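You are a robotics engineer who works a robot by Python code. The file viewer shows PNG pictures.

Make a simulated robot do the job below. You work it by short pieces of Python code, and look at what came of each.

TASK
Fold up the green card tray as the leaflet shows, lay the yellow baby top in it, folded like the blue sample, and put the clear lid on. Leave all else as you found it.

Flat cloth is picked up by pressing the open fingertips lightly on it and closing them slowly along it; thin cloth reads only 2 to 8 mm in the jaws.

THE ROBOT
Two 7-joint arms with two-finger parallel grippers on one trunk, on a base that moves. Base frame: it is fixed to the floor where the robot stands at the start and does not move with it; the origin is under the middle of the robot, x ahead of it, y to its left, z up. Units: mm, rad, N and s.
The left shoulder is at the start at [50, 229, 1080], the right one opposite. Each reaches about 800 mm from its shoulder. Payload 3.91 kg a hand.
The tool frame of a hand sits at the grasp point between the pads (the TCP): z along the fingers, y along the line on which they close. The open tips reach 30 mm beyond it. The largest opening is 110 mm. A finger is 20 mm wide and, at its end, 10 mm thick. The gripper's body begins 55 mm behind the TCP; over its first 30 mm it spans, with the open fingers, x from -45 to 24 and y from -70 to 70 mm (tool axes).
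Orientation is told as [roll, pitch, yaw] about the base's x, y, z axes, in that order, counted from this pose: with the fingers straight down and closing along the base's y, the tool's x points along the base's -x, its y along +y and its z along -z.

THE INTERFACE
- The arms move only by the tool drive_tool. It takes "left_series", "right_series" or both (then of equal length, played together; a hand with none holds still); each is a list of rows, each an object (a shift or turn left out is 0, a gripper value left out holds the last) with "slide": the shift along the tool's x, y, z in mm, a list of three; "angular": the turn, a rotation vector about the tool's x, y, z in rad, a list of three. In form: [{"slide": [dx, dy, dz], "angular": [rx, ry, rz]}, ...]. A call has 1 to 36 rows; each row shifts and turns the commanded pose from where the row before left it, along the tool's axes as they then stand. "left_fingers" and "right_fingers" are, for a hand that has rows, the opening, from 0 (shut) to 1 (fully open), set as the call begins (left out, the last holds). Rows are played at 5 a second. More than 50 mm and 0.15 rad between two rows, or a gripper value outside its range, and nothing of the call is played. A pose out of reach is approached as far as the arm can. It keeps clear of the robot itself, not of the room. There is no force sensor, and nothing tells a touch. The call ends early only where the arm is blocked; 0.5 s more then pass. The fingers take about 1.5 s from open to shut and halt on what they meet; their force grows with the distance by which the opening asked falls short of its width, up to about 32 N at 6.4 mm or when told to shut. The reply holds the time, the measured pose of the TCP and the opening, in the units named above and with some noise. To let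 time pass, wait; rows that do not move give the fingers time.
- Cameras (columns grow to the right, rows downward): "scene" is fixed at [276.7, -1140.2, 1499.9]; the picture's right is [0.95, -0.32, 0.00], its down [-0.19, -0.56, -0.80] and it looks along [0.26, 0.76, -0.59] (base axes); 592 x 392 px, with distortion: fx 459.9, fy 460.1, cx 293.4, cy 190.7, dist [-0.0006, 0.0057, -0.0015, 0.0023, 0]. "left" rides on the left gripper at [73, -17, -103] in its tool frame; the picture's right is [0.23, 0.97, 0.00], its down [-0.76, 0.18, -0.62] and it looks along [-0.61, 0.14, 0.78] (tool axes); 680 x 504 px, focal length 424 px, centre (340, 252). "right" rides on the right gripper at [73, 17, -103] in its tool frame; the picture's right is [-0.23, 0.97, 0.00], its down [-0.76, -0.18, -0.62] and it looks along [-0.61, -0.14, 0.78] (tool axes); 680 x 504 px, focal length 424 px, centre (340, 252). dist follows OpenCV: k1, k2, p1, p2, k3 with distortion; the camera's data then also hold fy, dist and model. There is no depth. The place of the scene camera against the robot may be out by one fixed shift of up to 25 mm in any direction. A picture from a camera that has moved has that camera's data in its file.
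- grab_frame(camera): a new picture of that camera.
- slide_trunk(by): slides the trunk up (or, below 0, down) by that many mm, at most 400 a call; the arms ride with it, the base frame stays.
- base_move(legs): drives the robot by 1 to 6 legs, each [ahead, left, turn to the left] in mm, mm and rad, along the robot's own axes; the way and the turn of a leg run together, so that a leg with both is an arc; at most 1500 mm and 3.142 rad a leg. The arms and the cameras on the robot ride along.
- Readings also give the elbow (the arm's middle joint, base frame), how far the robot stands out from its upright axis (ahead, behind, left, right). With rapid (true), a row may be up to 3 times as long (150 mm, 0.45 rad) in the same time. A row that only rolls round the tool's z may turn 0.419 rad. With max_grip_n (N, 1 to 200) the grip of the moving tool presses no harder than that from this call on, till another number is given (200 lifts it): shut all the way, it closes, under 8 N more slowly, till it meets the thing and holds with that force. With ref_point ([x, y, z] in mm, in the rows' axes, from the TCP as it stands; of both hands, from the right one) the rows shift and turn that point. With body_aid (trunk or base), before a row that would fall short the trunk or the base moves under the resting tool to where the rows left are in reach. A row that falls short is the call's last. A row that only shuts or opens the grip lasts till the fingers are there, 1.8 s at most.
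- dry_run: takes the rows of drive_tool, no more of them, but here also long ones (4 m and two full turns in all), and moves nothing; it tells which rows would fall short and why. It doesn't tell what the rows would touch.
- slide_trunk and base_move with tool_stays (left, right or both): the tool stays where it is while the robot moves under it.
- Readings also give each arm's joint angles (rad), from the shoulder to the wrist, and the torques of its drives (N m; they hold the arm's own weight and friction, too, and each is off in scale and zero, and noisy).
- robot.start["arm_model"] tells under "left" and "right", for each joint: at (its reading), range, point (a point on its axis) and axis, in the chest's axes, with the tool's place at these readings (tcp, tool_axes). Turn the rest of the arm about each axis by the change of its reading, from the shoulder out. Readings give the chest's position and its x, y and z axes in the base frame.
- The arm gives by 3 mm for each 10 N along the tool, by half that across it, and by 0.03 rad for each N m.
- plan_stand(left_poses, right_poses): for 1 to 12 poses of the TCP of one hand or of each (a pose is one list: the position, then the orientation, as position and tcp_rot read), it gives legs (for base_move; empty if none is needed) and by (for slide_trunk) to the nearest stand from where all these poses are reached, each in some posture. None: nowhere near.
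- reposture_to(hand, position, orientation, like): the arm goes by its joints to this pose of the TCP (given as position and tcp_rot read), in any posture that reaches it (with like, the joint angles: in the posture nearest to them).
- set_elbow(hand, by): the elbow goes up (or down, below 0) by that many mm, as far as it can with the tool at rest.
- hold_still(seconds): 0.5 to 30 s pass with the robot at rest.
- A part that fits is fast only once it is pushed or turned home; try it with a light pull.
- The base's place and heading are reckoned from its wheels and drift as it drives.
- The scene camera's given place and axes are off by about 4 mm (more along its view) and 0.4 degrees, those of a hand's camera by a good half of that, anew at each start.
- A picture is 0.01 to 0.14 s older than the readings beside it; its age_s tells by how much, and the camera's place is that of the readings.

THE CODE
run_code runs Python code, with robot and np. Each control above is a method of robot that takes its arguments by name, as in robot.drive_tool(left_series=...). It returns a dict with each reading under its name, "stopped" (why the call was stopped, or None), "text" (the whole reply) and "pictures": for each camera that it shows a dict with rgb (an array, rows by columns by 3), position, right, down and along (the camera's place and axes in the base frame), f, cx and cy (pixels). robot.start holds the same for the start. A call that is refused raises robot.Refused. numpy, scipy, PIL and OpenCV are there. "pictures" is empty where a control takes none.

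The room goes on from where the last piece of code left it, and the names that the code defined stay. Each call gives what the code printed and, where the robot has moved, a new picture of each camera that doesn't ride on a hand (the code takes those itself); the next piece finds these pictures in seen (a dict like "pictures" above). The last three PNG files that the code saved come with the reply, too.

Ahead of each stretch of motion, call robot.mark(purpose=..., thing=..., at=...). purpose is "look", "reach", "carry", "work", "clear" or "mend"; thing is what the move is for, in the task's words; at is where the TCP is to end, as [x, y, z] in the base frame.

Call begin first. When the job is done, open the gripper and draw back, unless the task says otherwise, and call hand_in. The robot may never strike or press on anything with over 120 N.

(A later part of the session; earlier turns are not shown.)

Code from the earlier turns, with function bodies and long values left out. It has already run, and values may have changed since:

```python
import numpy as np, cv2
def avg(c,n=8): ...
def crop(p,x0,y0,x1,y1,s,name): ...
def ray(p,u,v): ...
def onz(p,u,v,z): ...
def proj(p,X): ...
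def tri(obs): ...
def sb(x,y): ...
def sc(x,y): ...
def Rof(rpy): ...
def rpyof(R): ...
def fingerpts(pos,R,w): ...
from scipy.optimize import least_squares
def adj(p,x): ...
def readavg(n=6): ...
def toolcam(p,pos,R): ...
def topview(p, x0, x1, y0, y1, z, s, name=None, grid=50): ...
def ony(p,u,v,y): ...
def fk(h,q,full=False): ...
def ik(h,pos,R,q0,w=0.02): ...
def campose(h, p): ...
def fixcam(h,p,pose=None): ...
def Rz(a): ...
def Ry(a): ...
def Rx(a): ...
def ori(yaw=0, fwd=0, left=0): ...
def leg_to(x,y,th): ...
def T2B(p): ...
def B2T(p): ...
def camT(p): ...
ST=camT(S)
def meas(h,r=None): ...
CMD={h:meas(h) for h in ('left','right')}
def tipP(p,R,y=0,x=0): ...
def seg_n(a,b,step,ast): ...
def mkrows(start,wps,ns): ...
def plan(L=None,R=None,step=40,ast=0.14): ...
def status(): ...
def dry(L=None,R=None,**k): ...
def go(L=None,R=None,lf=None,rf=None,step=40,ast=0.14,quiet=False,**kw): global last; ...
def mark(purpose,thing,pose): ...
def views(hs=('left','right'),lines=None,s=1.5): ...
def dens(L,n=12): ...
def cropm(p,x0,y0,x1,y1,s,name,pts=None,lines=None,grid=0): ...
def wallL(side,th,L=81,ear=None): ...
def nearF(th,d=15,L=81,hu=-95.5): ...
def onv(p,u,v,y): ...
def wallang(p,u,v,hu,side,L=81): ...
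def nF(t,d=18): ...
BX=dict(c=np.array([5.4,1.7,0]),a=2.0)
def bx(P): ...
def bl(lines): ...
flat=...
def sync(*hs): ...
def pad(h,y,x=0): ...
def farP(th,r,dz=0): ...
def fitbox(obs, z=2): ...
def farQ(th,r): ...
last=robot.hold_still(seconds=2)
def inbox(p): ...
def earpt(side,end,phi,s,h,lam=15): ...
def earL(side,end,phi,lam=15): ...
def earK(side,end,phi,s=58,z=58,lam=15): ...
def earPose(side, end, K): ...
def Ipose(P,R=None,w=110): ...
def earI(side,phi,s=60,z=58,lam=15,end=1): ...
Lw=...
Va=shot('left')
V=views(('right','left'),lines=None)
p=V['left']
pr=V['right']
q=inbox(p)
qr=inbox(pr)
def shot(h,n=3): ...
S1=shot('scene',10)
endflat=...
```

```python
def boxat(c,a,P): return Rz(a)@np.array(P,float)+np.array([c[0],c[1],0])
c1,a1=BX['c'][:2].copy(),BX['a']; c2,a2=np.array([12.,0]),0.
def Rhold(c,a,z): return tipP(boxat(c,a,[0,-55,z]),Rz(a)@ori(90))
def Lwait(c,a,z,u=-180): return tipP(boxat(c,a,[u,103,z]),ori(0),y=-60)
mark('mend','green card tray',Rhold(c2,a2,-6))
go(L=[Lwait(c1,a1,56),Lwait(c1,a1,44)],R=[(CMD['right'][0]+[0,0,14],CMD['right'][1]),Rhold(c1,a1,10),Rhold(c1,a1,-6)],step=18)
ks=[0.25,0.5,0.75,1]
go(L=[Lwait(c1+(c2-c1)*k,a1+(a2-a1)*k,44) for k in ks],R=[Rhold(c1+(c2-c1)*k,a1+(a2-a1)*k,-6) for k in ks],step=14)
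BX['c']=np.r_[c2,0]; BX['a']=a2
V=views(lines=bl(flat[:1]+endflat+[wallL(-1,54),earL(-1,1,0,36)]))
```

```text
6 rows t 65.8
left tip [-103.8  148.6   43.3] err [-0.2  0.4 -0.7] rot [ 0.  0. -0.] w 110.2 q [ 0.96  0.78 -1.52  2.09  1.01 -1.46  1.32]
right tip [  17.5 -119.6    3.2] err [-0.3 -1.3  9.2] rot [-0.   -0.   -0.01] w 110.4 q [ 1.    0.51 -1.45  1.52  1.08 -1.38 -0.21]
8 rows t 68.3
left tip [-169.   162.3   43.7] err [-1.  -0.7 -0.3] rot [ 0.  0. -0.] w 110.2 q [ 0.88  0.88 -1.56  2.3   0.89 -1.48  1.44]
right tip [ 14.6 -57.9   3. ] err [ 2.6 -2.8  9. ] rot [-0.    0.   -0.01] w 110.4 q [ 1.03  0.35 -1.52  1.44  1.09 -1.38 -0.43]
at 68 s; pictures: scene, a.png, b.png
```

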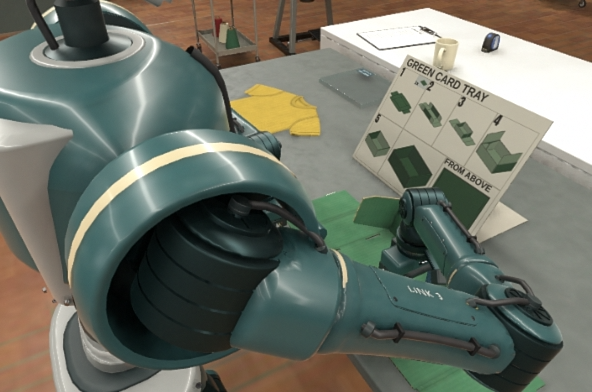

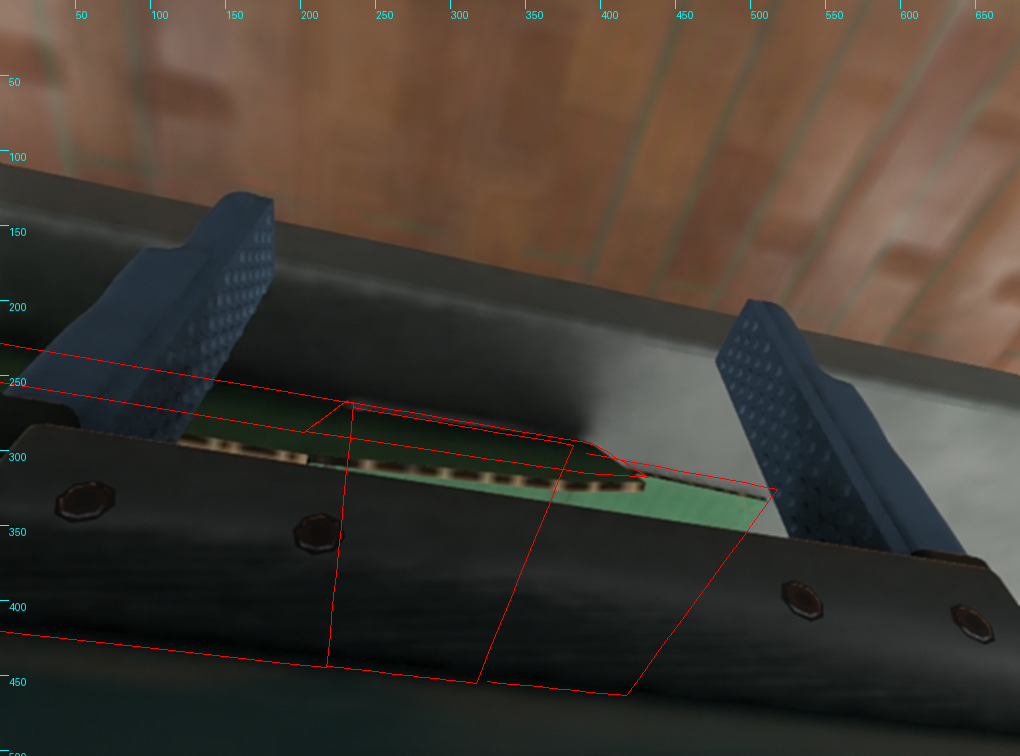

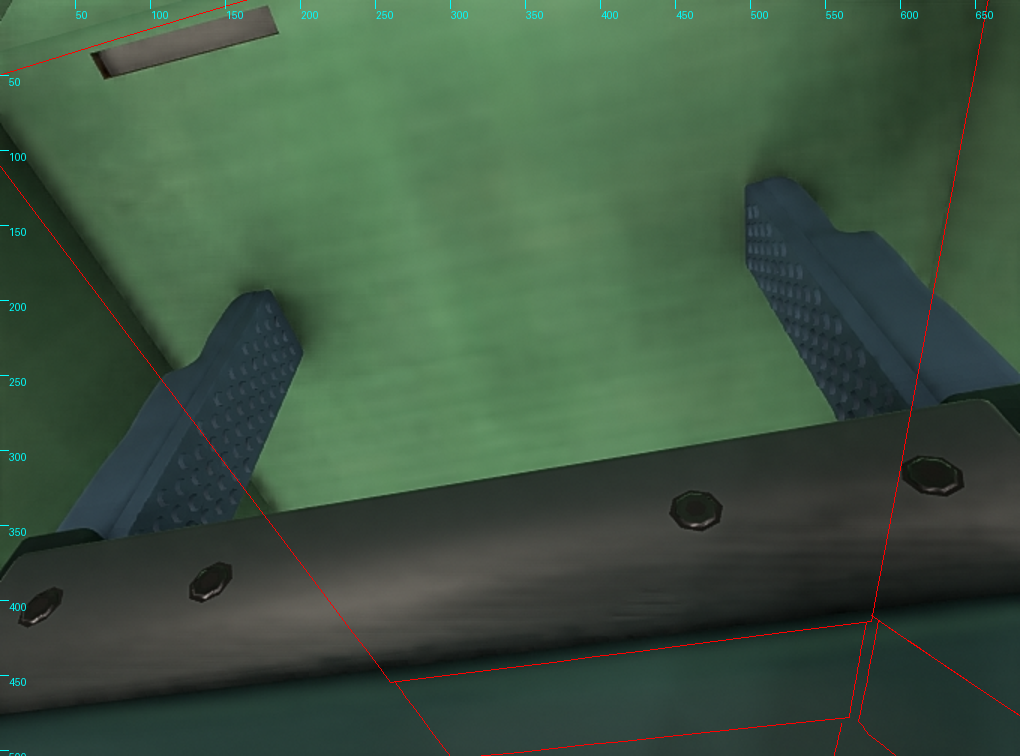

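```python
p=V['left']; pr=V['right']
fitbox([(pr,65.5,44,(69.7,-116.5)),(pr,181.5,13.5,(33.3,-116.5)),(p,511,333,(-91,293.5))])
q=inbox(p); print(onv(q,205,306,120.5),wallang(q,205,306,-98,-1,81),onv(q,429,323,212.5))
R0_=Rz(BX['a'])@ori(0)
def nw(th,v=103):
    t=np.radians(th); return Ipose([-98-82*np.cos(t)-11,v,82*np.sin(t)-24])
w=[nw(56),nw(66),nw(78),nw(90)]
mark('mend','near long wall of the green card tray',w[-1])
go(L=w,step=14)
Va=shot('left'); cropm(Va,0,0,680,504,1.5,'b.png',lines=bl(flat[:1]+endflat+[wallL(-1,90),earL(-1,1,0,0)]),grid=50)
w=[nw(76),Ipose([-150,125,48]),Ipose([-150,182,46])]
mark('reach','near left ear of the green card tray',w[-1])
go(L=w,step=30)
V=views(('left',),lines=bl(flat[:1]+endflat+[wallL(-1,70),earL(-1,1,0,20)]))
```

```text
box [11.22 -1.99] -1.47 res [[0.4, -0.6], [0.0, -0.7], [-0.4, 1.2]]
[-141.02  120.5    68.59] (np.float64(57.4), array([-141.7 ,  120.61,   69.2 ])) [-134.01  212.5    49.7 ]
9 rows t 70.6
left tip [-95.3 161.1  59.1] err [-1.8 -2.6  1.1] rot [-0. -0.  0.] w 110.2 q [ 1.    0.83 -1.5   2.1   1.06 -1.47  1.26]
right tip [ 14.6 -57.8   3. ] err [ 2.6 -2.7  9. ] rot [-0.    0.   -0.01] w 110.4 q [ 1.04  0.35 -1.52  1.44  1.09 -1.38 -0.43]
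5 rows t 72.1
left tip [-133.6  241.3   45.4] err [-1.2 -2.4 -0.6] rot [-0.   -0.01  0.  ] w 110.2 q [ 0.92  1.13 -1.51  2.23  1.01 -1.33  1.13]
right tip [ 14.6 -57.7   3. ] err [ 2.6 -2.7  9. ] rot [ 0.    0.   -0.01] w 110.4 q [ 1.04  0.35 -1.52  1.44  1.09 -1.38 -0.43]
at 72 s; pictures: scene, b.png, a.png
```

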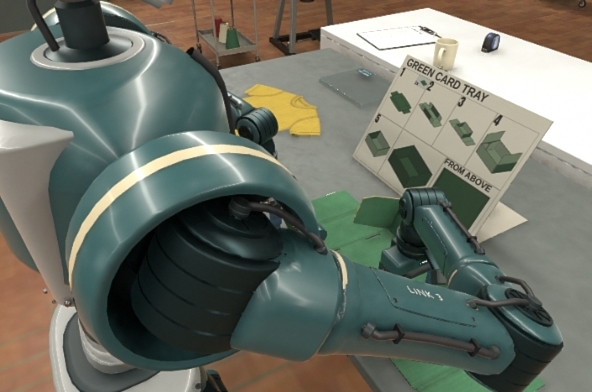

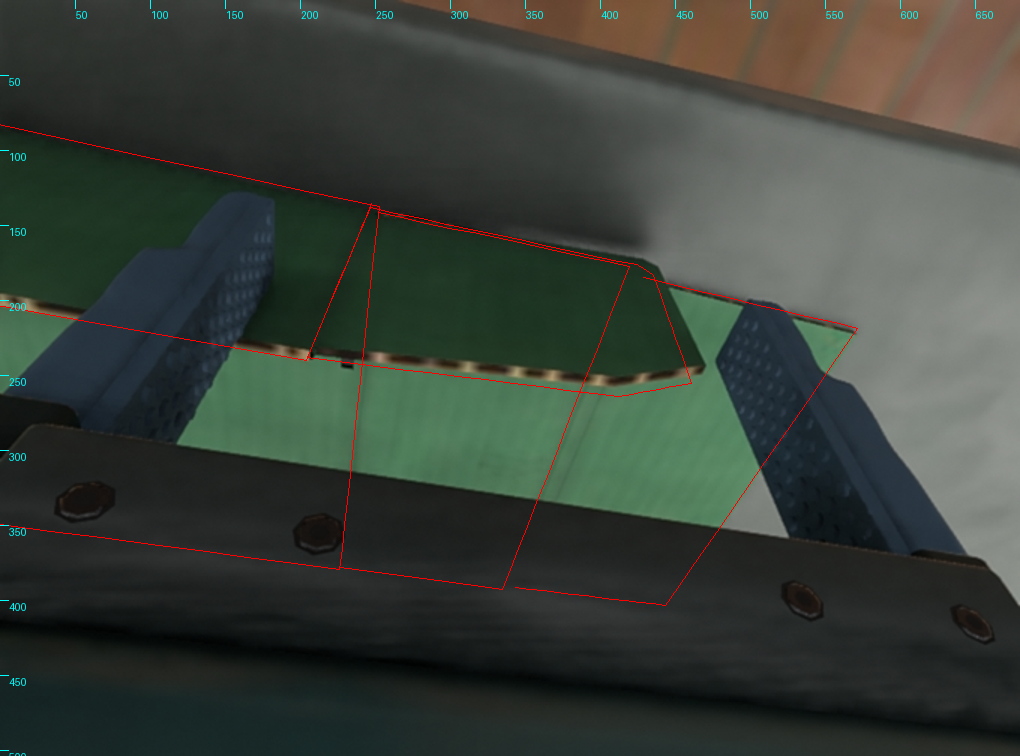

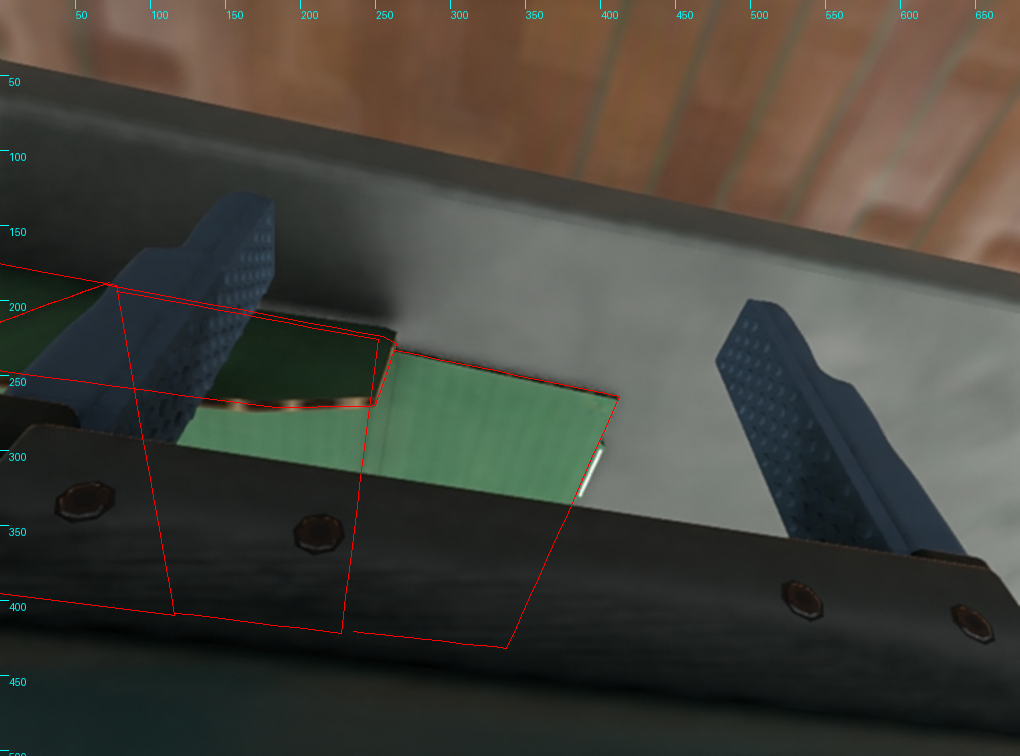

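```python
arc=[Ipose(earI(-1,f,lam=17,z=z)+[1,2,0]) for f,z in ((0,46),(15,49),(40,54),(65,58),(90,60),(112,59),(130,57),(141,55))]
mark('work','near left ear of the green card tray',arc[-1])
go(L=arc,step=35)
V=views(('left',),lines=bl(flat[:1]+endflat+[earL(1,1,70,22),earL(-1,1,140,17)]))
```

```text
8 rows t 74.2
left tip [-50.  138.   56.6] err [ 2.7 -1.9  1.6] rot [-0.   -0.01  0.  ] w 110.1 q [ 1.04  0.69 -1.48  1.92  1.1  -1.48  1.2 ]
right tip [ 14.7 -57.7   3. ] err [ 2.7 -2.6  9. ] rot [-0.    0.   -0.01] w 110.4 q [ 1.04  0.35 -1.52  1.44  1.09 -1.38 -0.43]
at 74 s; pictures: scene, a.png
```

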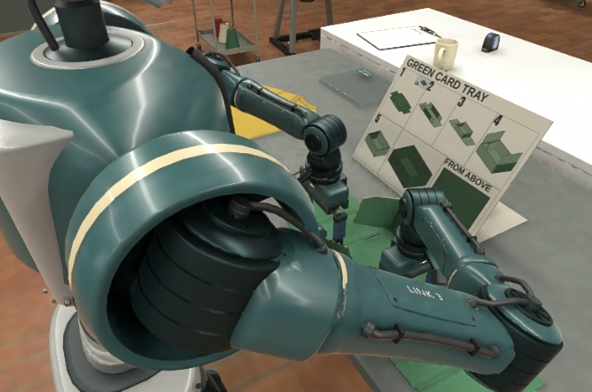

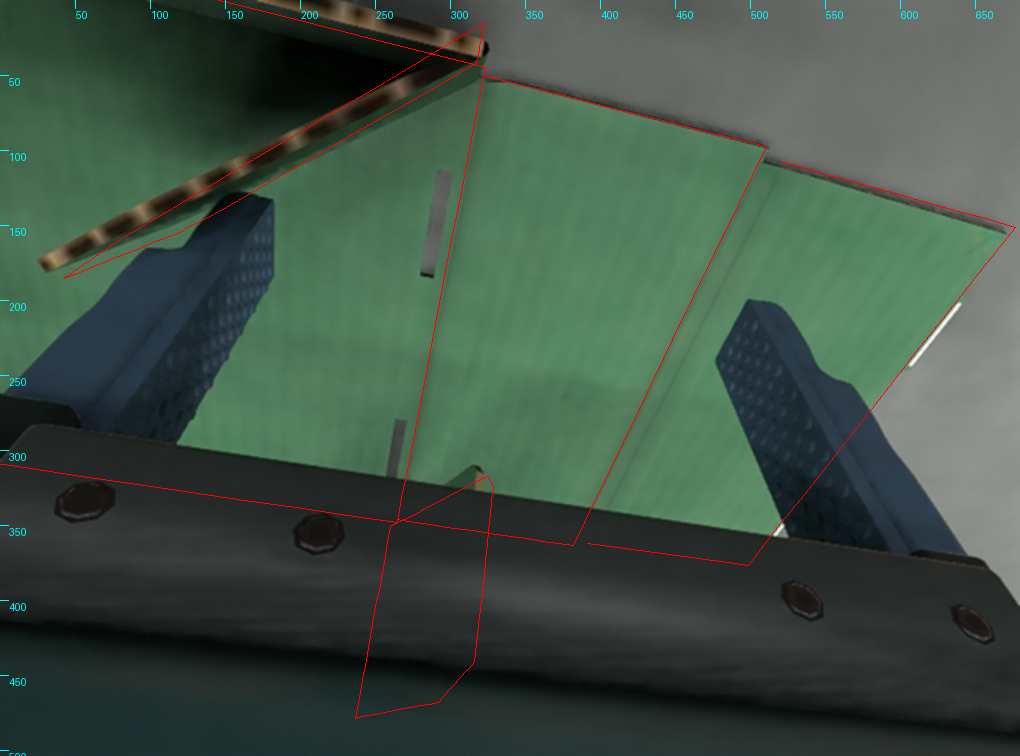

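```python
p=V['left']; pr=V['right']
fitbox([(pr,65.5,44,(69.7,-116.5)),(pr,181.5,13.5,(33.3,-116.5)),(p,296.5,114,(-69.7,116.5)),(p,284.5,184,(-33.3,116.5)),(p,267,280,(33.3,116.5))])
q=inbox(p); print(onz(q,671,155.5,2),onz(q,510,107,2),onz(q,520,110,2),onz(q,590,268,2))
def Opose(v,z,tilt,w=110,u=0,end=1):
    # outer finger's pad tip at (u, end*v, z); fingers tilted inward by tilt
    R=Rz(BX['a'])@ori(0,0,-end*tilt)
    return tipP(bx([u,end*v,z]),R,y=end*w/2)
Lw=[Ipose(earI(-1,f,lam=18,z=56)+[3,0,0]) for f in (118,90,66)]+[Ipose([-45,180,50]),Opose(302,16,3)]
mark('reach','left end wall of the green card tray',Lw[-1])
go(L=Lw,step=35)
V=views(('left',),lines=bl(flat[:1]+endflat+[earL(1,1,70,22),earL(-1,1,70,20)]))
topview(inbox(V['left']),-70,100,130,330,2,5,'b.png',grid=10)
```

```text
Traceback (most recent call last):
  File "code42", line 2, in <module>
    p=V['left']; pr=V['right']
                    ~^^^^^^^^^
KeyError: 'right'
at 74 s; pictures: none, as the robot has not moved
```

```python
fitbox([(pr,65.5,44,(69.7,-116.5)),(pr,181.5,13.5,(33.3,-116.5)),(p,296.5,114,(-69.7,116.5)),(p,284.5,184,(-33.3,116.5)),(p,267,280,(33.3,116.5))])
q=inbox(p); print(onz(q,671,155.5,2),onz(q,510,107,2),onz(q,520,110,2),onz(q,590,268,2))
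def Opose(v,z,tilt,w=110,u=0,end=1):
    # outer finger's pad tip at (u, end*v, z); fingers tilted inward by tilt
    R=Rz(BX['a'])@ori(0,0,-end*tilt)
    return tipP(bx([u,end*v,z]),R,y=end*w/2)
Lw=[Ipose(earI(-1,f,lam=18,z=56)+[3,0,0]) for f in (118,90,66)]+[Ipose([-45,180,50]),Opose(304,16,3)]
mark('reach','left end wall of the green card tray',Lw[-1])
go(L=Lw,step=35)
V=views(('left',),lines=bl(flat[:1]+endflat+[earL(1,1,70,22),earL(-1,1,70,20)]))
topview(inbox(V['left']),-70,100,130,330,2,5,'b.png',grid=10)
```

```text
box [12.08 -1.25] -1.92 res [[0.3, -0.3], [-0.0, -0.2], [-0.4, 0.5], [-0.1, 0.1], [0.2, -0.0]]
[-91.6  291.17   2.  ] [-94.59 206.33   2.  ] [-94.42 211.24   2.  ] [-20.45 295.93   2.  ]
7 rows t 76.1
left tip [ 19.5 244.6  19.4] err [-0.9 -3.   0.6] rot [-0.  0.  0.] w 110.2 q [ 1.02  0.84 -1.43  1.6   1.23 -1.27  0.74]
right tip [ 14.7 -57.6   3. ] err [ 2.7 -2.6  9. ] rot [ 0.    0.   -0.01] w 110.4 q [ 1.04  0.35 -1.52  1.44  1.09 -1.38 -0.43]
at 76 s; pictures: scene, a.png, b.png
```

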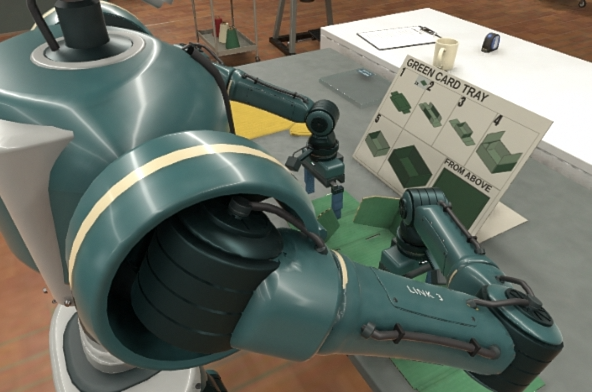

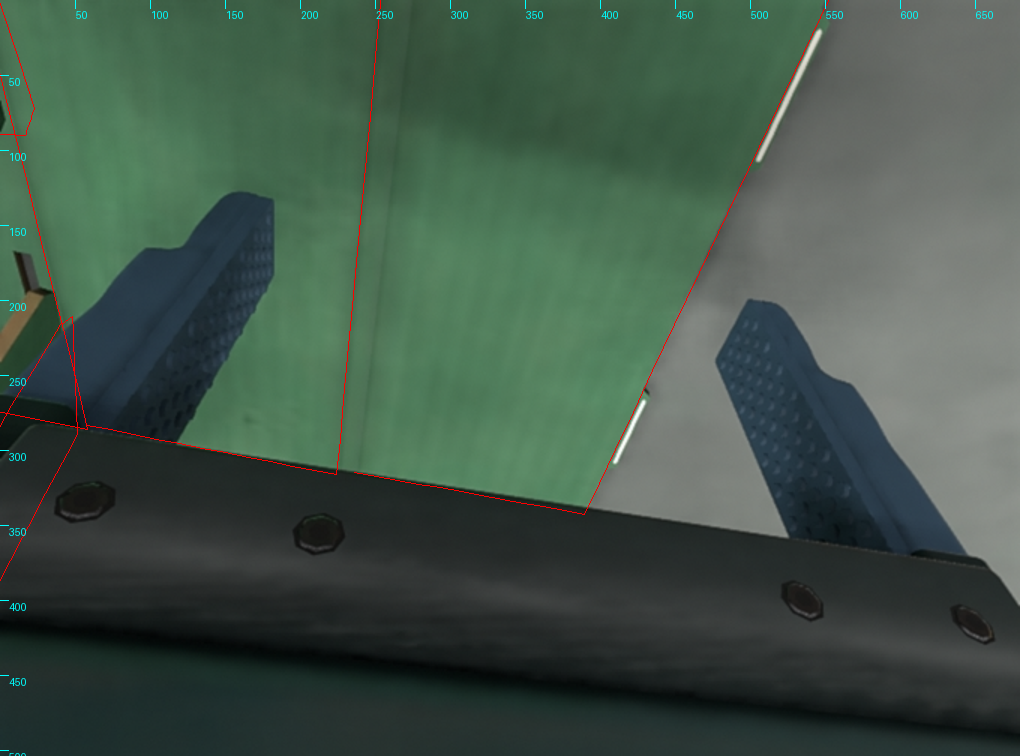

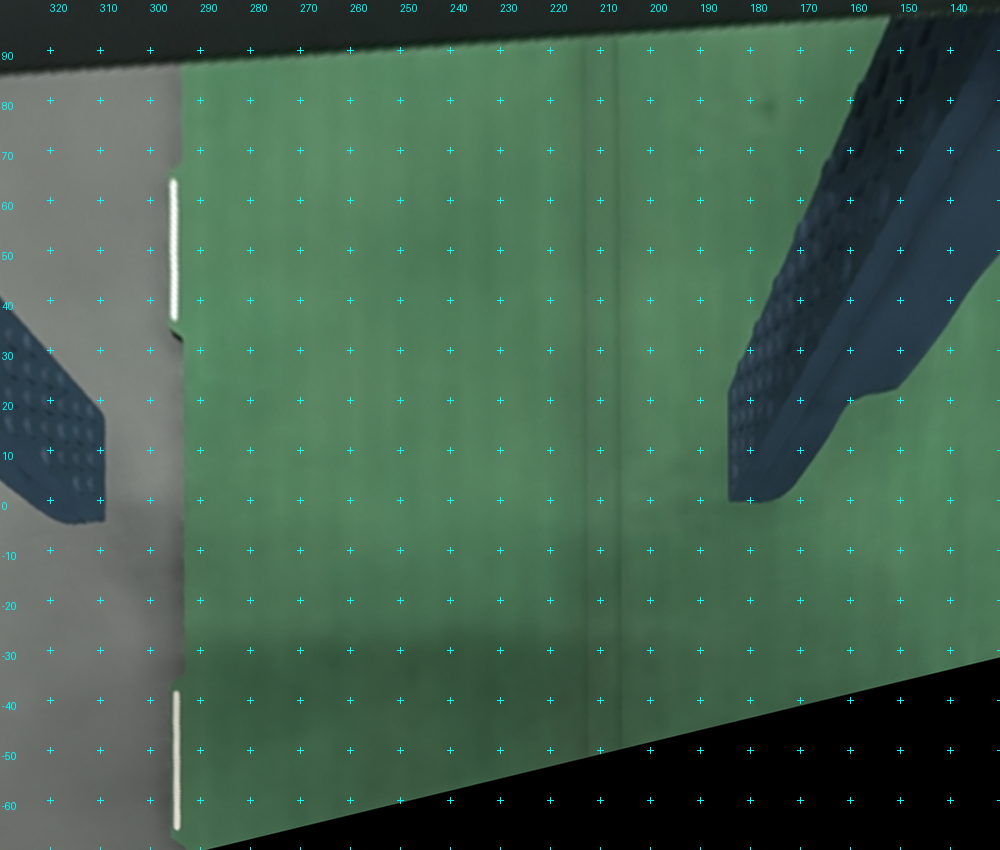

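```python
def padb(h,y,x=0): return (Rz(BX['a']).T@(pad(h,y,x)-BX['c'])).round(1)
go(L=[Opose(303,-1.8,3)],step=10,quiet=True)
go(L=[Opose(291.5,-1.5,3)],step=4); print(padb('left',55),padb('left',-55),last['left_joint torques'],last['right_joint torques'])
Va=shot('left'); cropm(Va,420,160,560,300,7,'b.png',grid=10)
def flapP(b,r,tilt=3,end=1,off=3):
    t=np.radians(b); return Opose(210+off+r*np.cos(t),0.3+r*np.sin(t),tilt,end=end)
arc=[flapP(1,78),flapP(4,77.6),flapP(9,77.2),flapP(15,77),flapP(22,76.8),flapP(30,76.5)]
mark('work','left end flap of the green card tray',arc[-1])
go(L=arc,step=12); print(padb('left',55),last['left_joint torques'])
V=views(('left',),lines=bl(flat[:1]+endflat))
```

```text
3 rows t 77.8
left tip [ 19.1 236.6   2.5] err [-0.9  1.   1.2] rot [ 0.01 -0.   -0.  ] w 110.2 q [ 1.01  0.8  -1.48  1.57  1.2  -1.24  0.76]
right tip [ 14.7 -57.6   3. ] err [ 2.7 -2.6  9. ] rot [ 0.    0.   -0.01] w 110.4 q [ 1.04  0.35 -1.52  1.44  1.09 -1.38 -0.43]
[ -0.8 293.    0.4] [ -1.  183.    4.6] [11.91, 0.21, 6.13, 0.77, 0.61, 1.27, -0.09] [4.92, -1.9, 0.3, 1.95, 0.08, 0.78, -0.29]
6 rows t 79.4
left tip [ 18.9 226.9  42.1] err [-0.7  3.4  0.7] rot [0.02 0.   0.01] w 110.2 q [ 1.06  0.81 -1.44  1.65  1.23 -1.34  0.81]
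right tip [ 14.7 -57.5   3. ] err [ 2.7 -2.5  9. ] rot [ 0.    0.   -0.01] w 110.4 q [ 1.04  0.35 -1.52  1.44  1.09 -1.38 -0.43]
[ -1.1 283.3  40.2] [13.19, -3.03, 7.49, 2.39, 1.02, 2.2, -0.16]
at 79 s; pictures: scene, b.png, a.png
```

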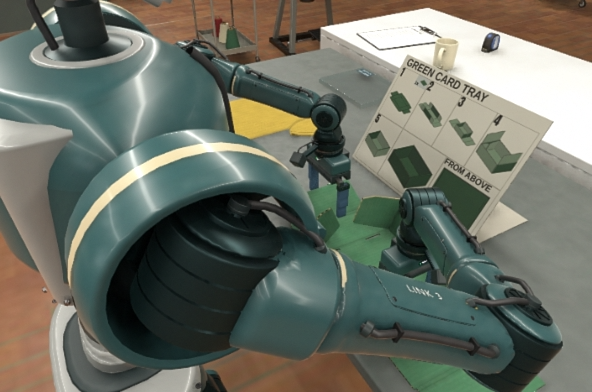

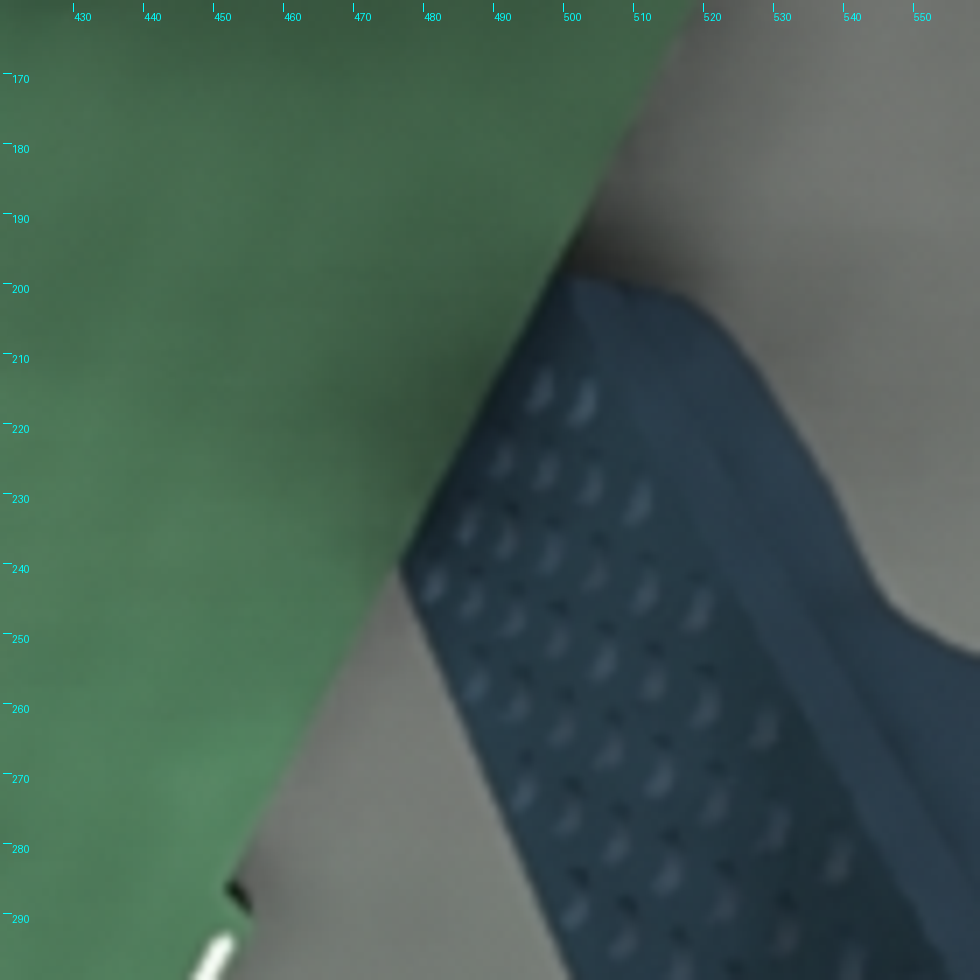

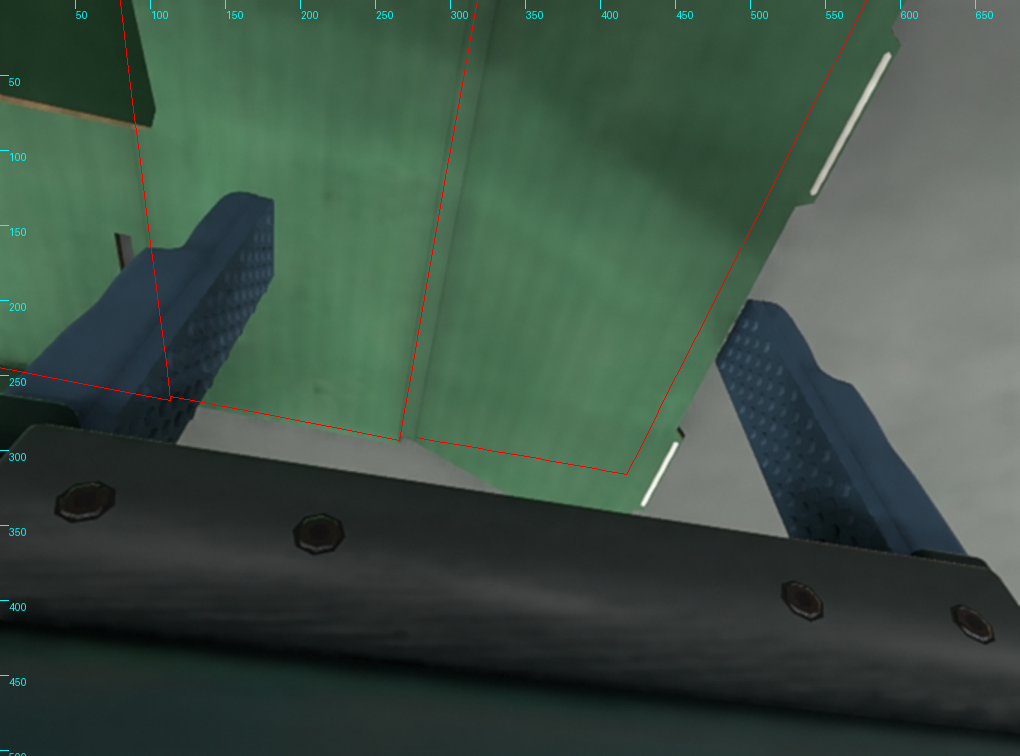

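```python
arc=[flapP(42,78,10),flapP(55,76,18),flapP(70,71,25),flapP(88,68,30),flapP(105,67,33),flapP(120,66,33)]
bk=[flapP(95,67,32),flapP(70,69,30),flapP(48,76,28),flapP(36,88,26)]
dry(L=arc+bk)
mark('work','left end flap of the green card tray',arc[-1])
go(L=arc,step=25)
def chainL(al,be,end=1):
    a=np.radians(al); b=np.radians(be)
    B=np.array([123,1.]); F1=B+83.3*np.array([np.cos(a),np.sin(a)]); F2=F1+6.7*np.array([np.cos(a+b/2),np.sin(a+b/2)]); E=F2+80.5*np.array([np.cos(a+b),np.sin(a+b)])
    P=lambda u,X:(u,end*X[0],X[1])
    return [[P(-97,B),P(-97,F1),P(97,F1),P(97,B)],[P(-94,F2),P(-91,E),P(91,E),P(94,F2),P(-94,F2)]]
Va=shot('left'); cropm(Va,0,0,680,504,1.5,'b.png',lines=bl(chainL(0,120)),grid=50)
mark('clear','left end flap of the green card tray',bk[-1])
go(L=bk,step=32)
V=views(('left',),lines=bl(chainL(0,48)))
```

```text
10 rows
every row is in reach
6 rows t 81.1
left tip [ 17.3 131.6  90. ] err [ 0.6 -1.2  2.7] rot [ 0.01 -0.    0.  ] w 110.2 q [ 0.96  0.84 -1.27  1.67  1.62 -1.08  0.61]
right tip [ 14.7 -57.5   3. ] err [ 2.7 -2.4  9. ] rot [-0.   -0.   -0.01] w 110.3 q [ 1.03  0.34 -1.52  1.44  1.09 -1.38 -0.43]
4 rows t 82.3
left tip [ 17.2 231.   77.8] err [-2.8 -2.3  1.6] rot [-0. -0. -0.] w 110.2 q [ 0.94  0.99 -1.24  1.62  1.65 -1.16  0.44]
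right tip [ 14.7 -57.5   3. ] err [ 2.7 -2.4  9. ] rot [-0.   -0.   -0.01] w 110.3 q [ 1.03  0.34 -1.52  1.44  1.09 -1.38 -0.43]
at 82 s; pictures: scene, b.png, a.png
```

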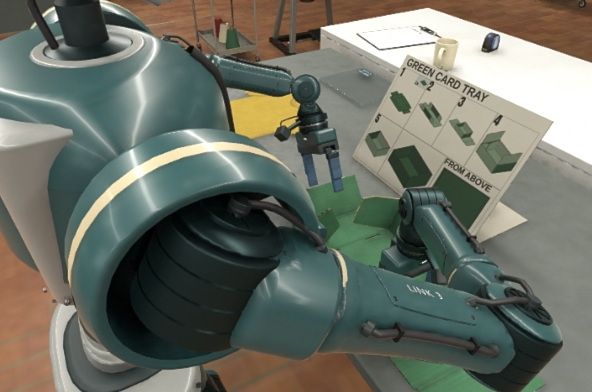

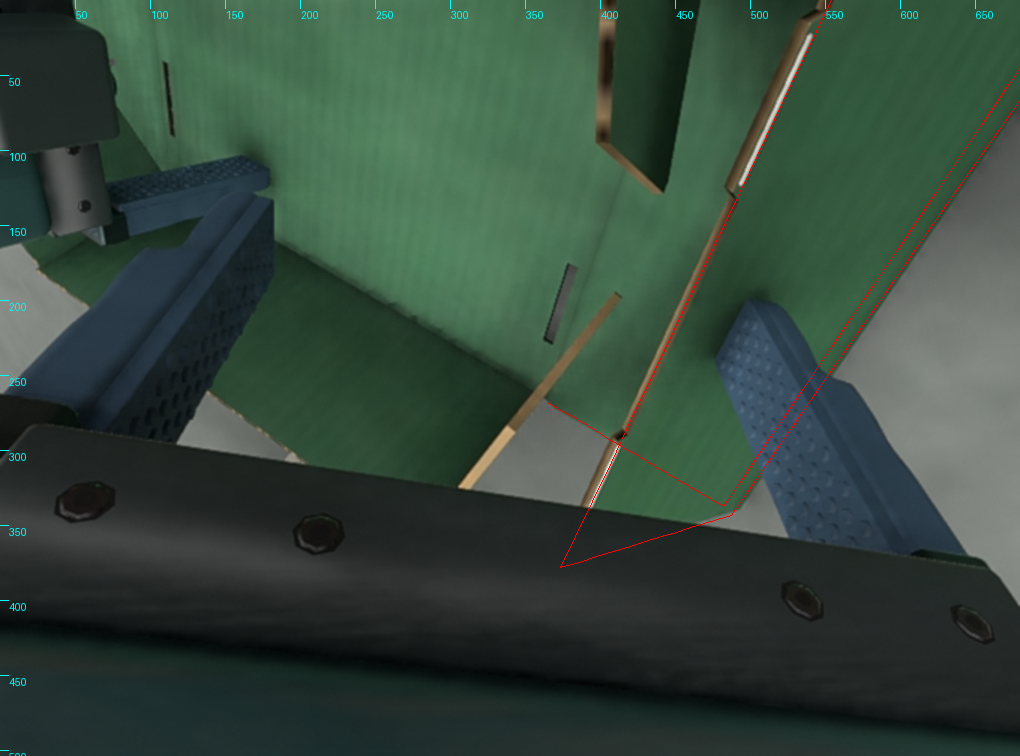

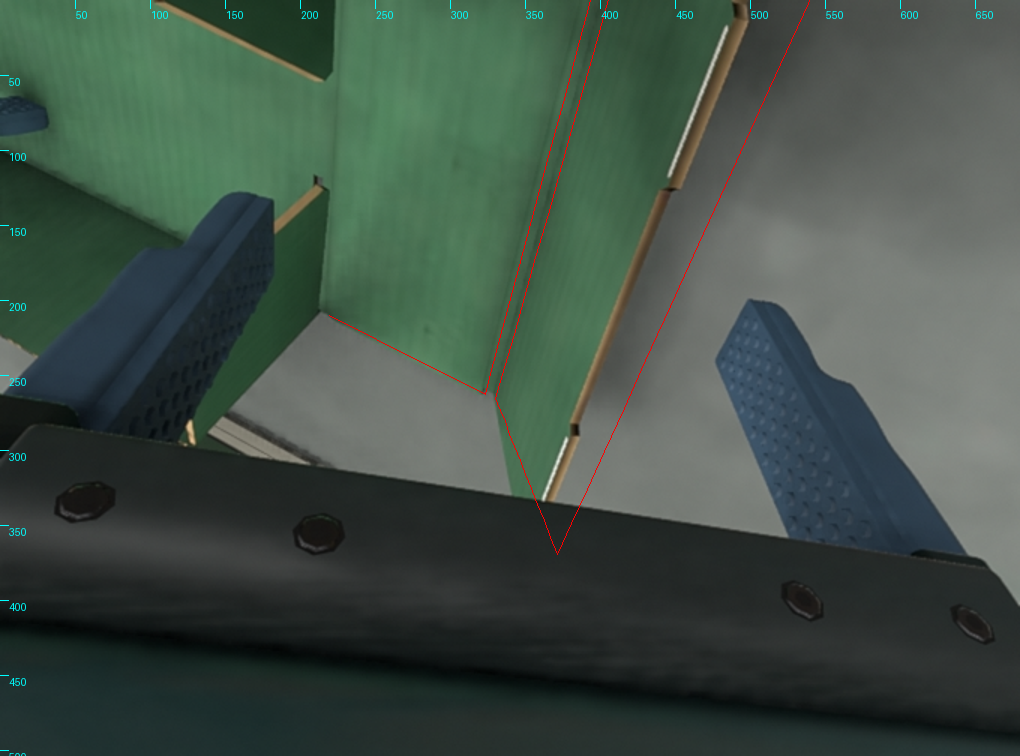

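```python
def Qpose(v,z,tilt,w=66,u=0,end=1):
    # inner finger's back tip corner at (u,end*v,z)
    R=Rz(BX['a'])@ori(0,0,-end*tilt)
    return tipP(bx([u,end*v,z]),R,y=-end*(w/2+10))
Rh_=Rz(BX['a'])@ori(90)
Rw=[(CMD['right'][0]+[0,0,60],CMD['right'][1]),tipP(bx([0,-75,108]),Rh_),tipP(bx([0,-140,112]),Rh_)]
Lw=[Qpose(245,100,27),Qpose(275,88,28),Qpose(268,56,30)]
dry(L=Lw,R=Rw)
mark('reach','right ears of the green card tray',Rw[-1])
go(L=Lw,R=Rw,lf=66)
V=views(lines=bl(chainL(0,57)+[earL(1,-1,72,21),earL(-1,-1,72,20)]+flat[:1]))
```

```text
6 rows
every row is in reach
6 rows t 84.6
left tip [ 19.9 302.7  34.5] err [-2.3 -1.1  0. ] rot [-0.  0. -0.] w 65.7 q [ 0.86  1.03 -1.22  1.37  1.83 -1.14  0.08]
right tip [   5.4 -140.4  112.8] err [-1.9  0.7  0.8] rot [ 0.  0. -0.] w 110.4 q [ 1.17  0.65 -1.4   1.79  1.25 -1.56 -0.42]
at 85 s; pictures: scene, a.png, b.png
```

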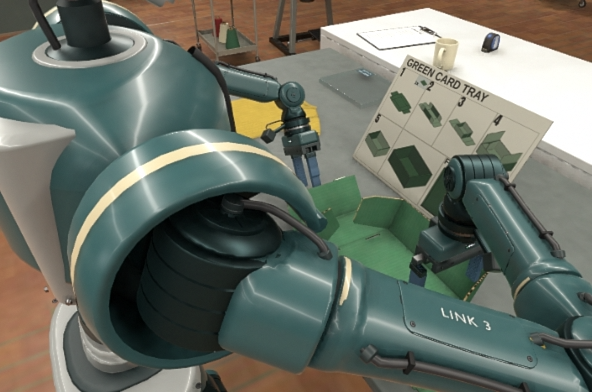

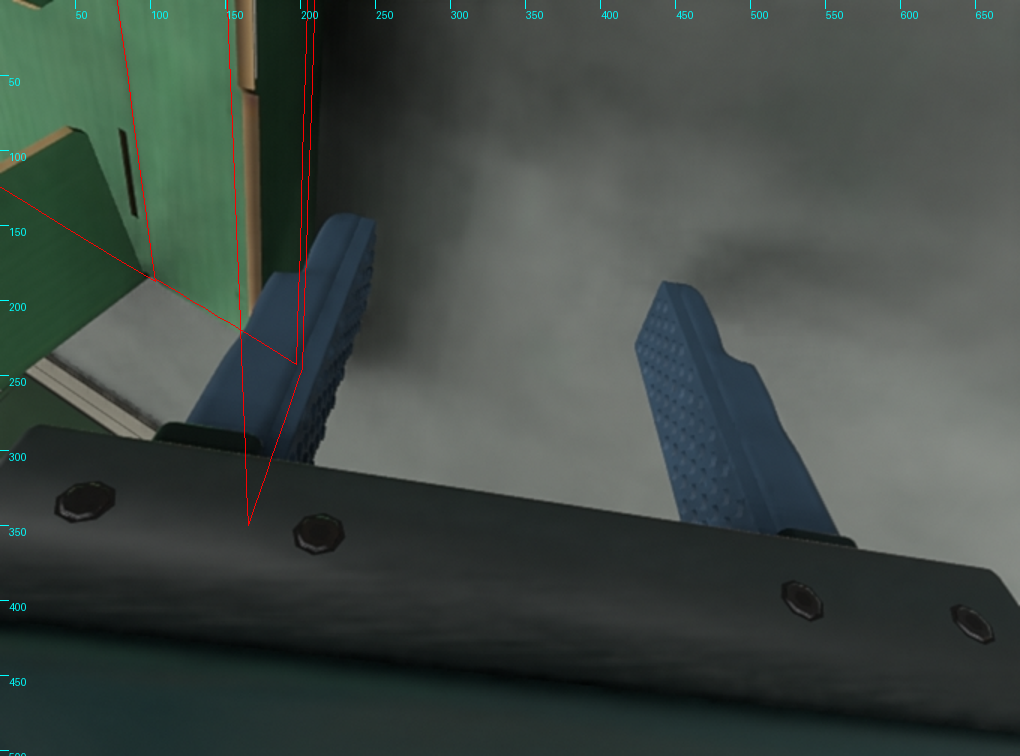

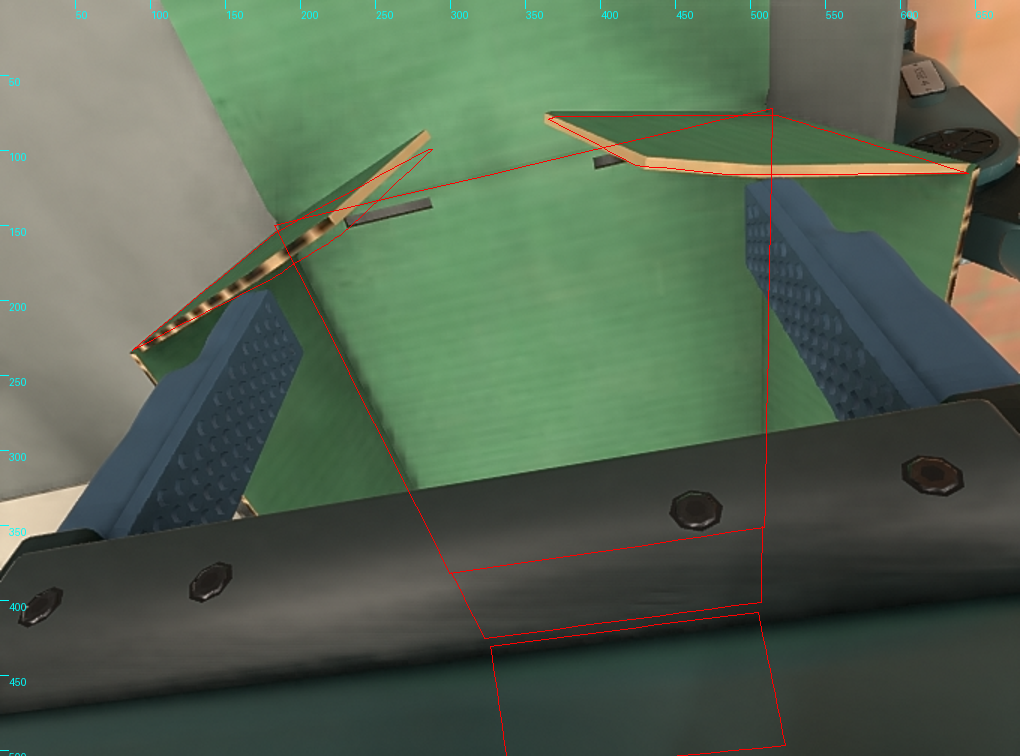

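```python
def fitear(p,side,end,obs):
    q=inbox(p)
    def res(x): return (proj(q,[earpt(side,end,x[0],s,h,x[1]) for s,h,_,_ in obs])-[(a,b) for _,_,a,b in obs]).ravel()
    s=least_squares(res,[70,20]); print('ear',side,end,s.x,s.fun.round(1),earpt(side,end,s.x[0],71,74,s.x[1])); return s.x
pr=V['right']
fitear(pr,1,-1,[(0,80,88,235),(92,63,222,146),(92,8,285,89)]); fitear(pr,-1,-1,[(0,80,648,113),(71,74,507,114),(92,63,428,109),(92,8,365,78)])
def EP(z): return tipP(bx([3,-145,z-0.8]),Rh_)
mark('work','right ears of the green card tray',EP(68.5))
go(R=[EP(90.5)],step=12,quiet=True)
go(R=[EP(82)],rf=78,step=9)
Va=shot('right'); cropm(Va,0,0,680,504,1.5,'b.png',lines=bl([earL(1,-1,70,10),earL(-1,-1,72,10)]+flat[:1]),grid=50)
go(R=[EP(69)],rf=47,step=14)
V=views(('right',),lines=bl([earL(1,-1,70,0),earL(-1,-1,72,0)]+flat[:1])); print(last['right_joint torques'])
```

```text
ear 1 -1 [69.33 20.46] [ 0.6 -1.8  0.4 -0.5 -1.5  1.1] [  61.63 -145.56   93.55]
ear -1 -1 [71.63 21.9 ] [ 2.3 -0.4 -7.2  0.1  4.9 -1.   3.6  0.7] [ -63.07 -142.87   94.79]
1 rows t 86.1
left tip [ 18.9 302.2  35.3] err [-3.3 -1.6  0.8] rot [-0.  0. -0.] w 65.7 q [ 0.86  1.03 -1.22  1.37  1.83 -1.14  0.08]
right tip [  10.5 -149.    86.8] err [-0.  -2.6  5.6] rot [-0.   -0.01 -0.  ] w 77.3 q [ 1.13  0.66 -1.42  1.74  1.2  -1.51 -0.46]
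1 rows t 86.8
left tip [ 18.6 302.2  35.6] err [-3.6 -1.6  1.1] rot [-0.  0. -0.] w 65.7 q [ 0.86  1.03 -1.22  1.37  1.83 -1.14  0.08]
right tip [  11.9 -148.9   76.4] err [ 1.3 -2.7  8.2] rot [ 0.   -0.01 -0.01] w 45.4 q [ 1.11  0.65 -1.43  1.73  1.18 -1.48 -0.46]
[5.89, 1.46, 1.32, 1.12, -0.06, 0.75, -0.04]
at 87 s; pictures: scene, b.png, a.png
```

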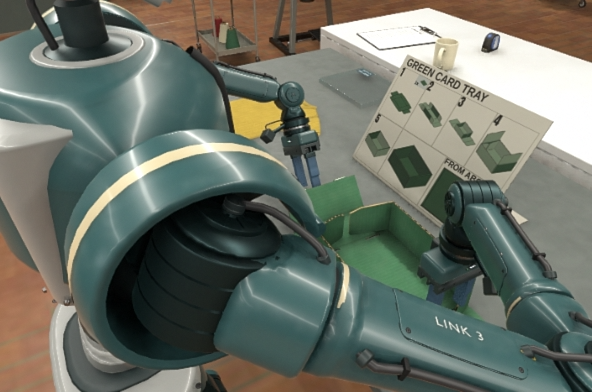

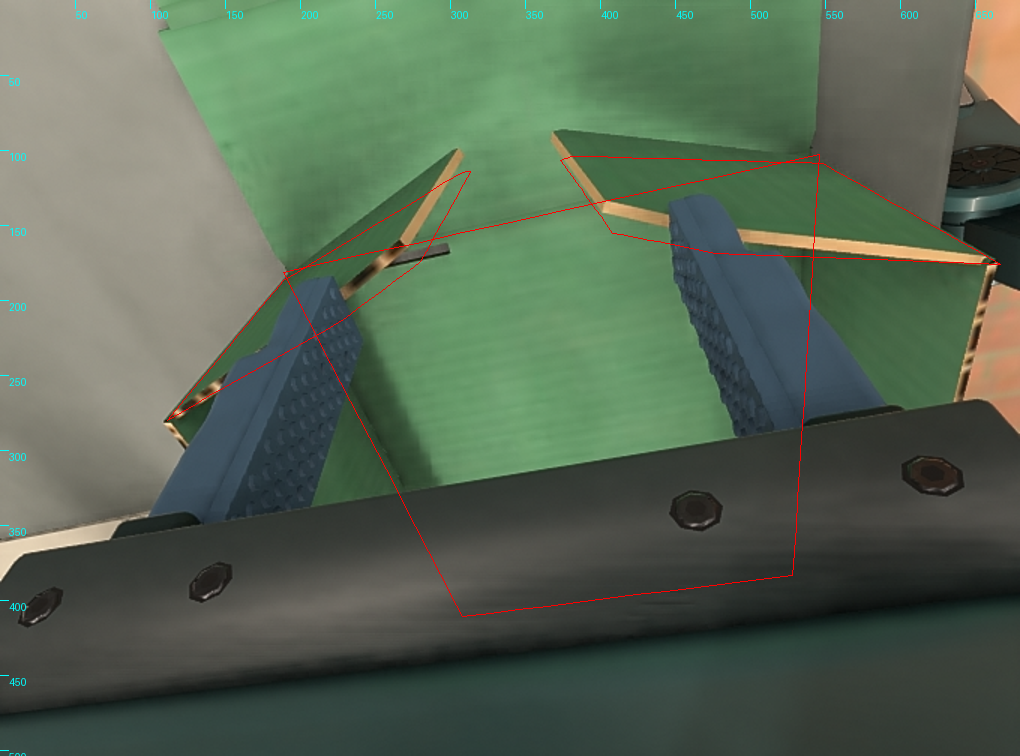

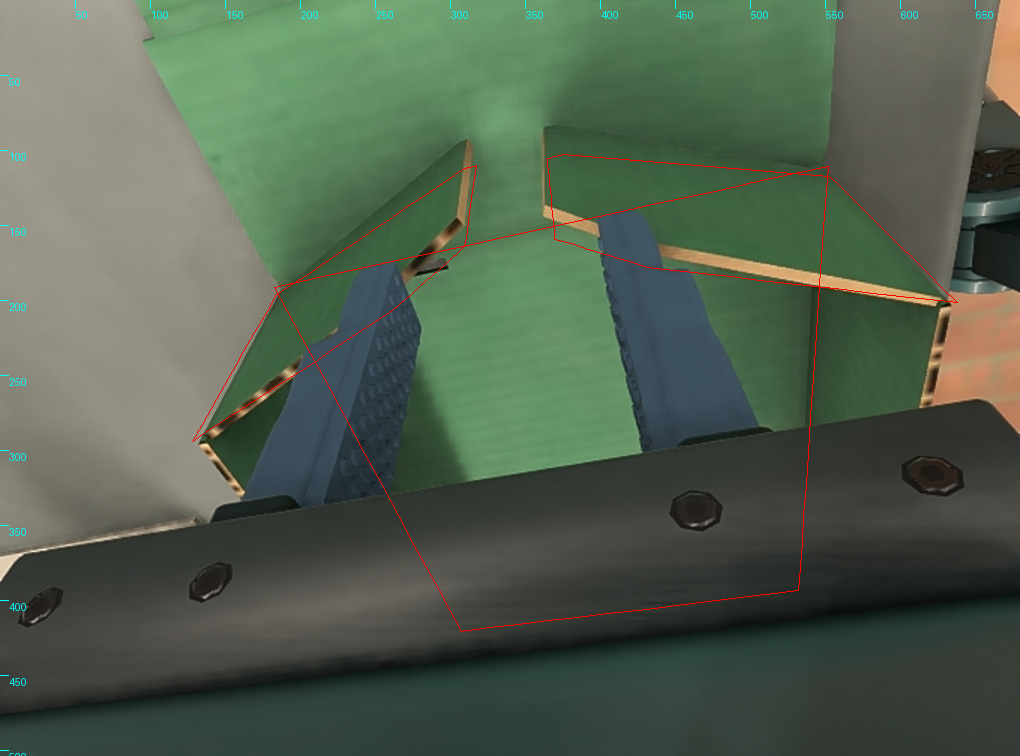

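```python
mark('mend','right ears of the green card tray',EP(88))
go(R=[EP(76)],step=12,quiet=True)
go(R=[EP(83),EP(88)],rf=100,step=7)
Vr=shot('right'); cropm(Vr,0,0,680,504,1.5,'b.png',lines=bl([earL(1,-1,70,17),earL(-1,-1,72,17)]+flat[:1]),grid=50)
def chainpt(al,be,x,off=1.):
    a=np.radians(al); b=np.radians(be); g=a+b
    F=np.array([123,1.])+83.3*np.array([np.cos(a),np.sin(a)])+6.7*np.array([np.cos(a+b/2),np.sin(a+b/2)])
    return F+(x-3.4)*np.array([np.cos(g),np.sin(g)])+off*np.array([np.sin(g),-np.cos(g)])
def Qc(al,be,tau,x=62,end=1,d=(1.5,-1)):
    P=chainpt(al,be,x)+d; return Qpose(P[0],P[1],tau,end=end,u=3)
def Oc(al,tau,r=55,end=1,w=66,d=(1.5,-1)):
    a=np.radians(al); P=np.array([123,1.])+r*np.array([np.cos(a),np.sin(a)])+np.array([np.sin(a),-np.cos(a)])+d
    return Opose(P[0],P[1],tau,w=w,u=3,end=end)
pa=[Qpose(256,51,28,u=3),Qc(4,56,29),Qc(10,60,33),Qc(20,68,42),Qc(32,73,54),Qc(43,77,67)]
pb=[Qc(52,83,68),Oc(62,59),Oc(72,48),Oc(85,30),Oc(88,12),Oc(88,0,51)]
dry(L=pa+pb,step=25)
```

```text
2 rows t 88.4
left tip [ 19.3 302.2  35.2] err [-2.9 -1.6  0.7] rot [-0.  0. -0.] w 65.7 q [ 0.86  1.03 -1.22  1.37  1.83 -1.14  0.08]
right tip [  12.1 -149.3   90.7] err [ 1.5 -3.1  3.5] rot [ 0.   -0.01 -0.  ] w 98.8 q [ 1.13  0.66 -1.41  1.75  1.2  -1.52 -0.46]
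22 rows
every row is in reach
at 88 s; pictures: scene, b.png
```

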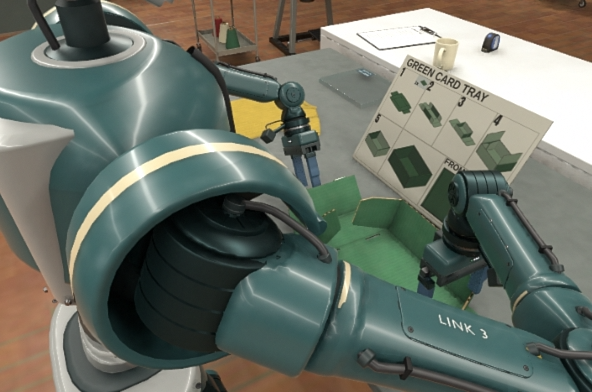

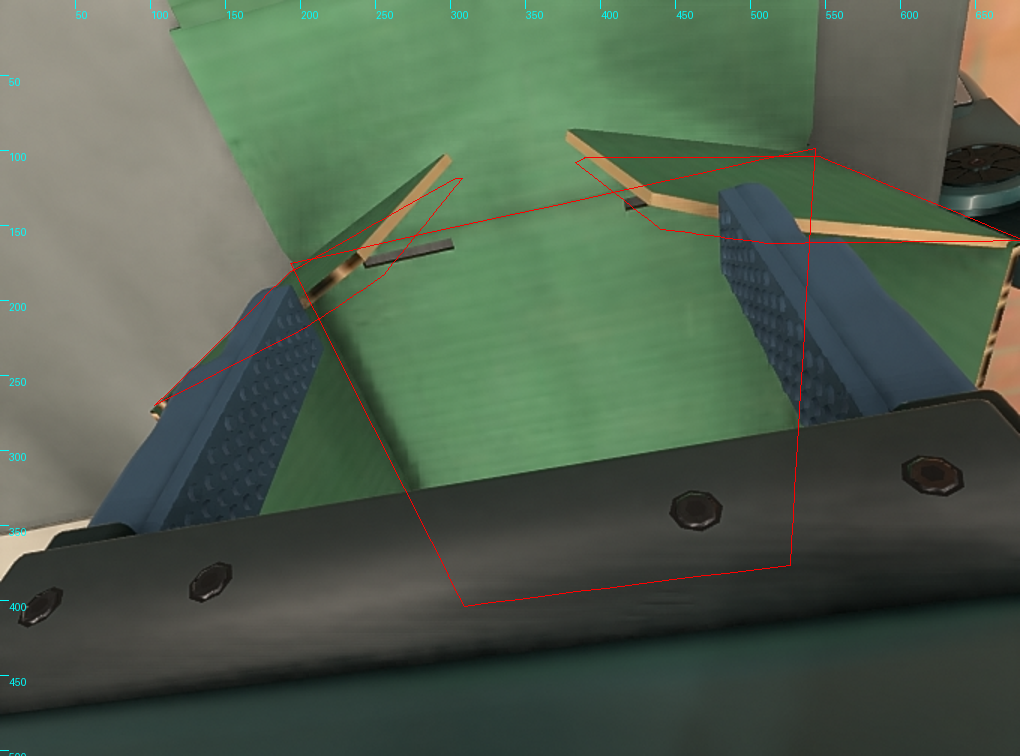

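```python
mark('work','left end wall of the green card tray',pa[-1])
go(L=pa,step=25)
V=views(('left','right'),lines=bl(chainL(43,77)+flat[:1]+[earL(1,1,72,17),earL(-1,1,72,17)]))
S1=shot('scene',6); cropm(S1,260,110,460,280,5,'c.png',lines=bl(chainL(43,77)),grid=20)
```

```text
9 rows t 90.7
left tip [ 20.9 172.7  74.8] err [-0.1 -0.6 -0.4] rot [-0.  0.  0.] w 65.9 q [ 0.66  0.84 -1.02  1.25  2.35 -1.18 -0.22]
right tip [  11.7 -149.8   90.5] err [ 1.3 -3.5  3.3] rot [-0.   -0.01 -0.  ] w 98.8 q [ 1.13  0.66 -1.41  1.75  1.21 -1.52 -0.46]
at 91 s; pictures: scene, a.png, b.png, c.png
```

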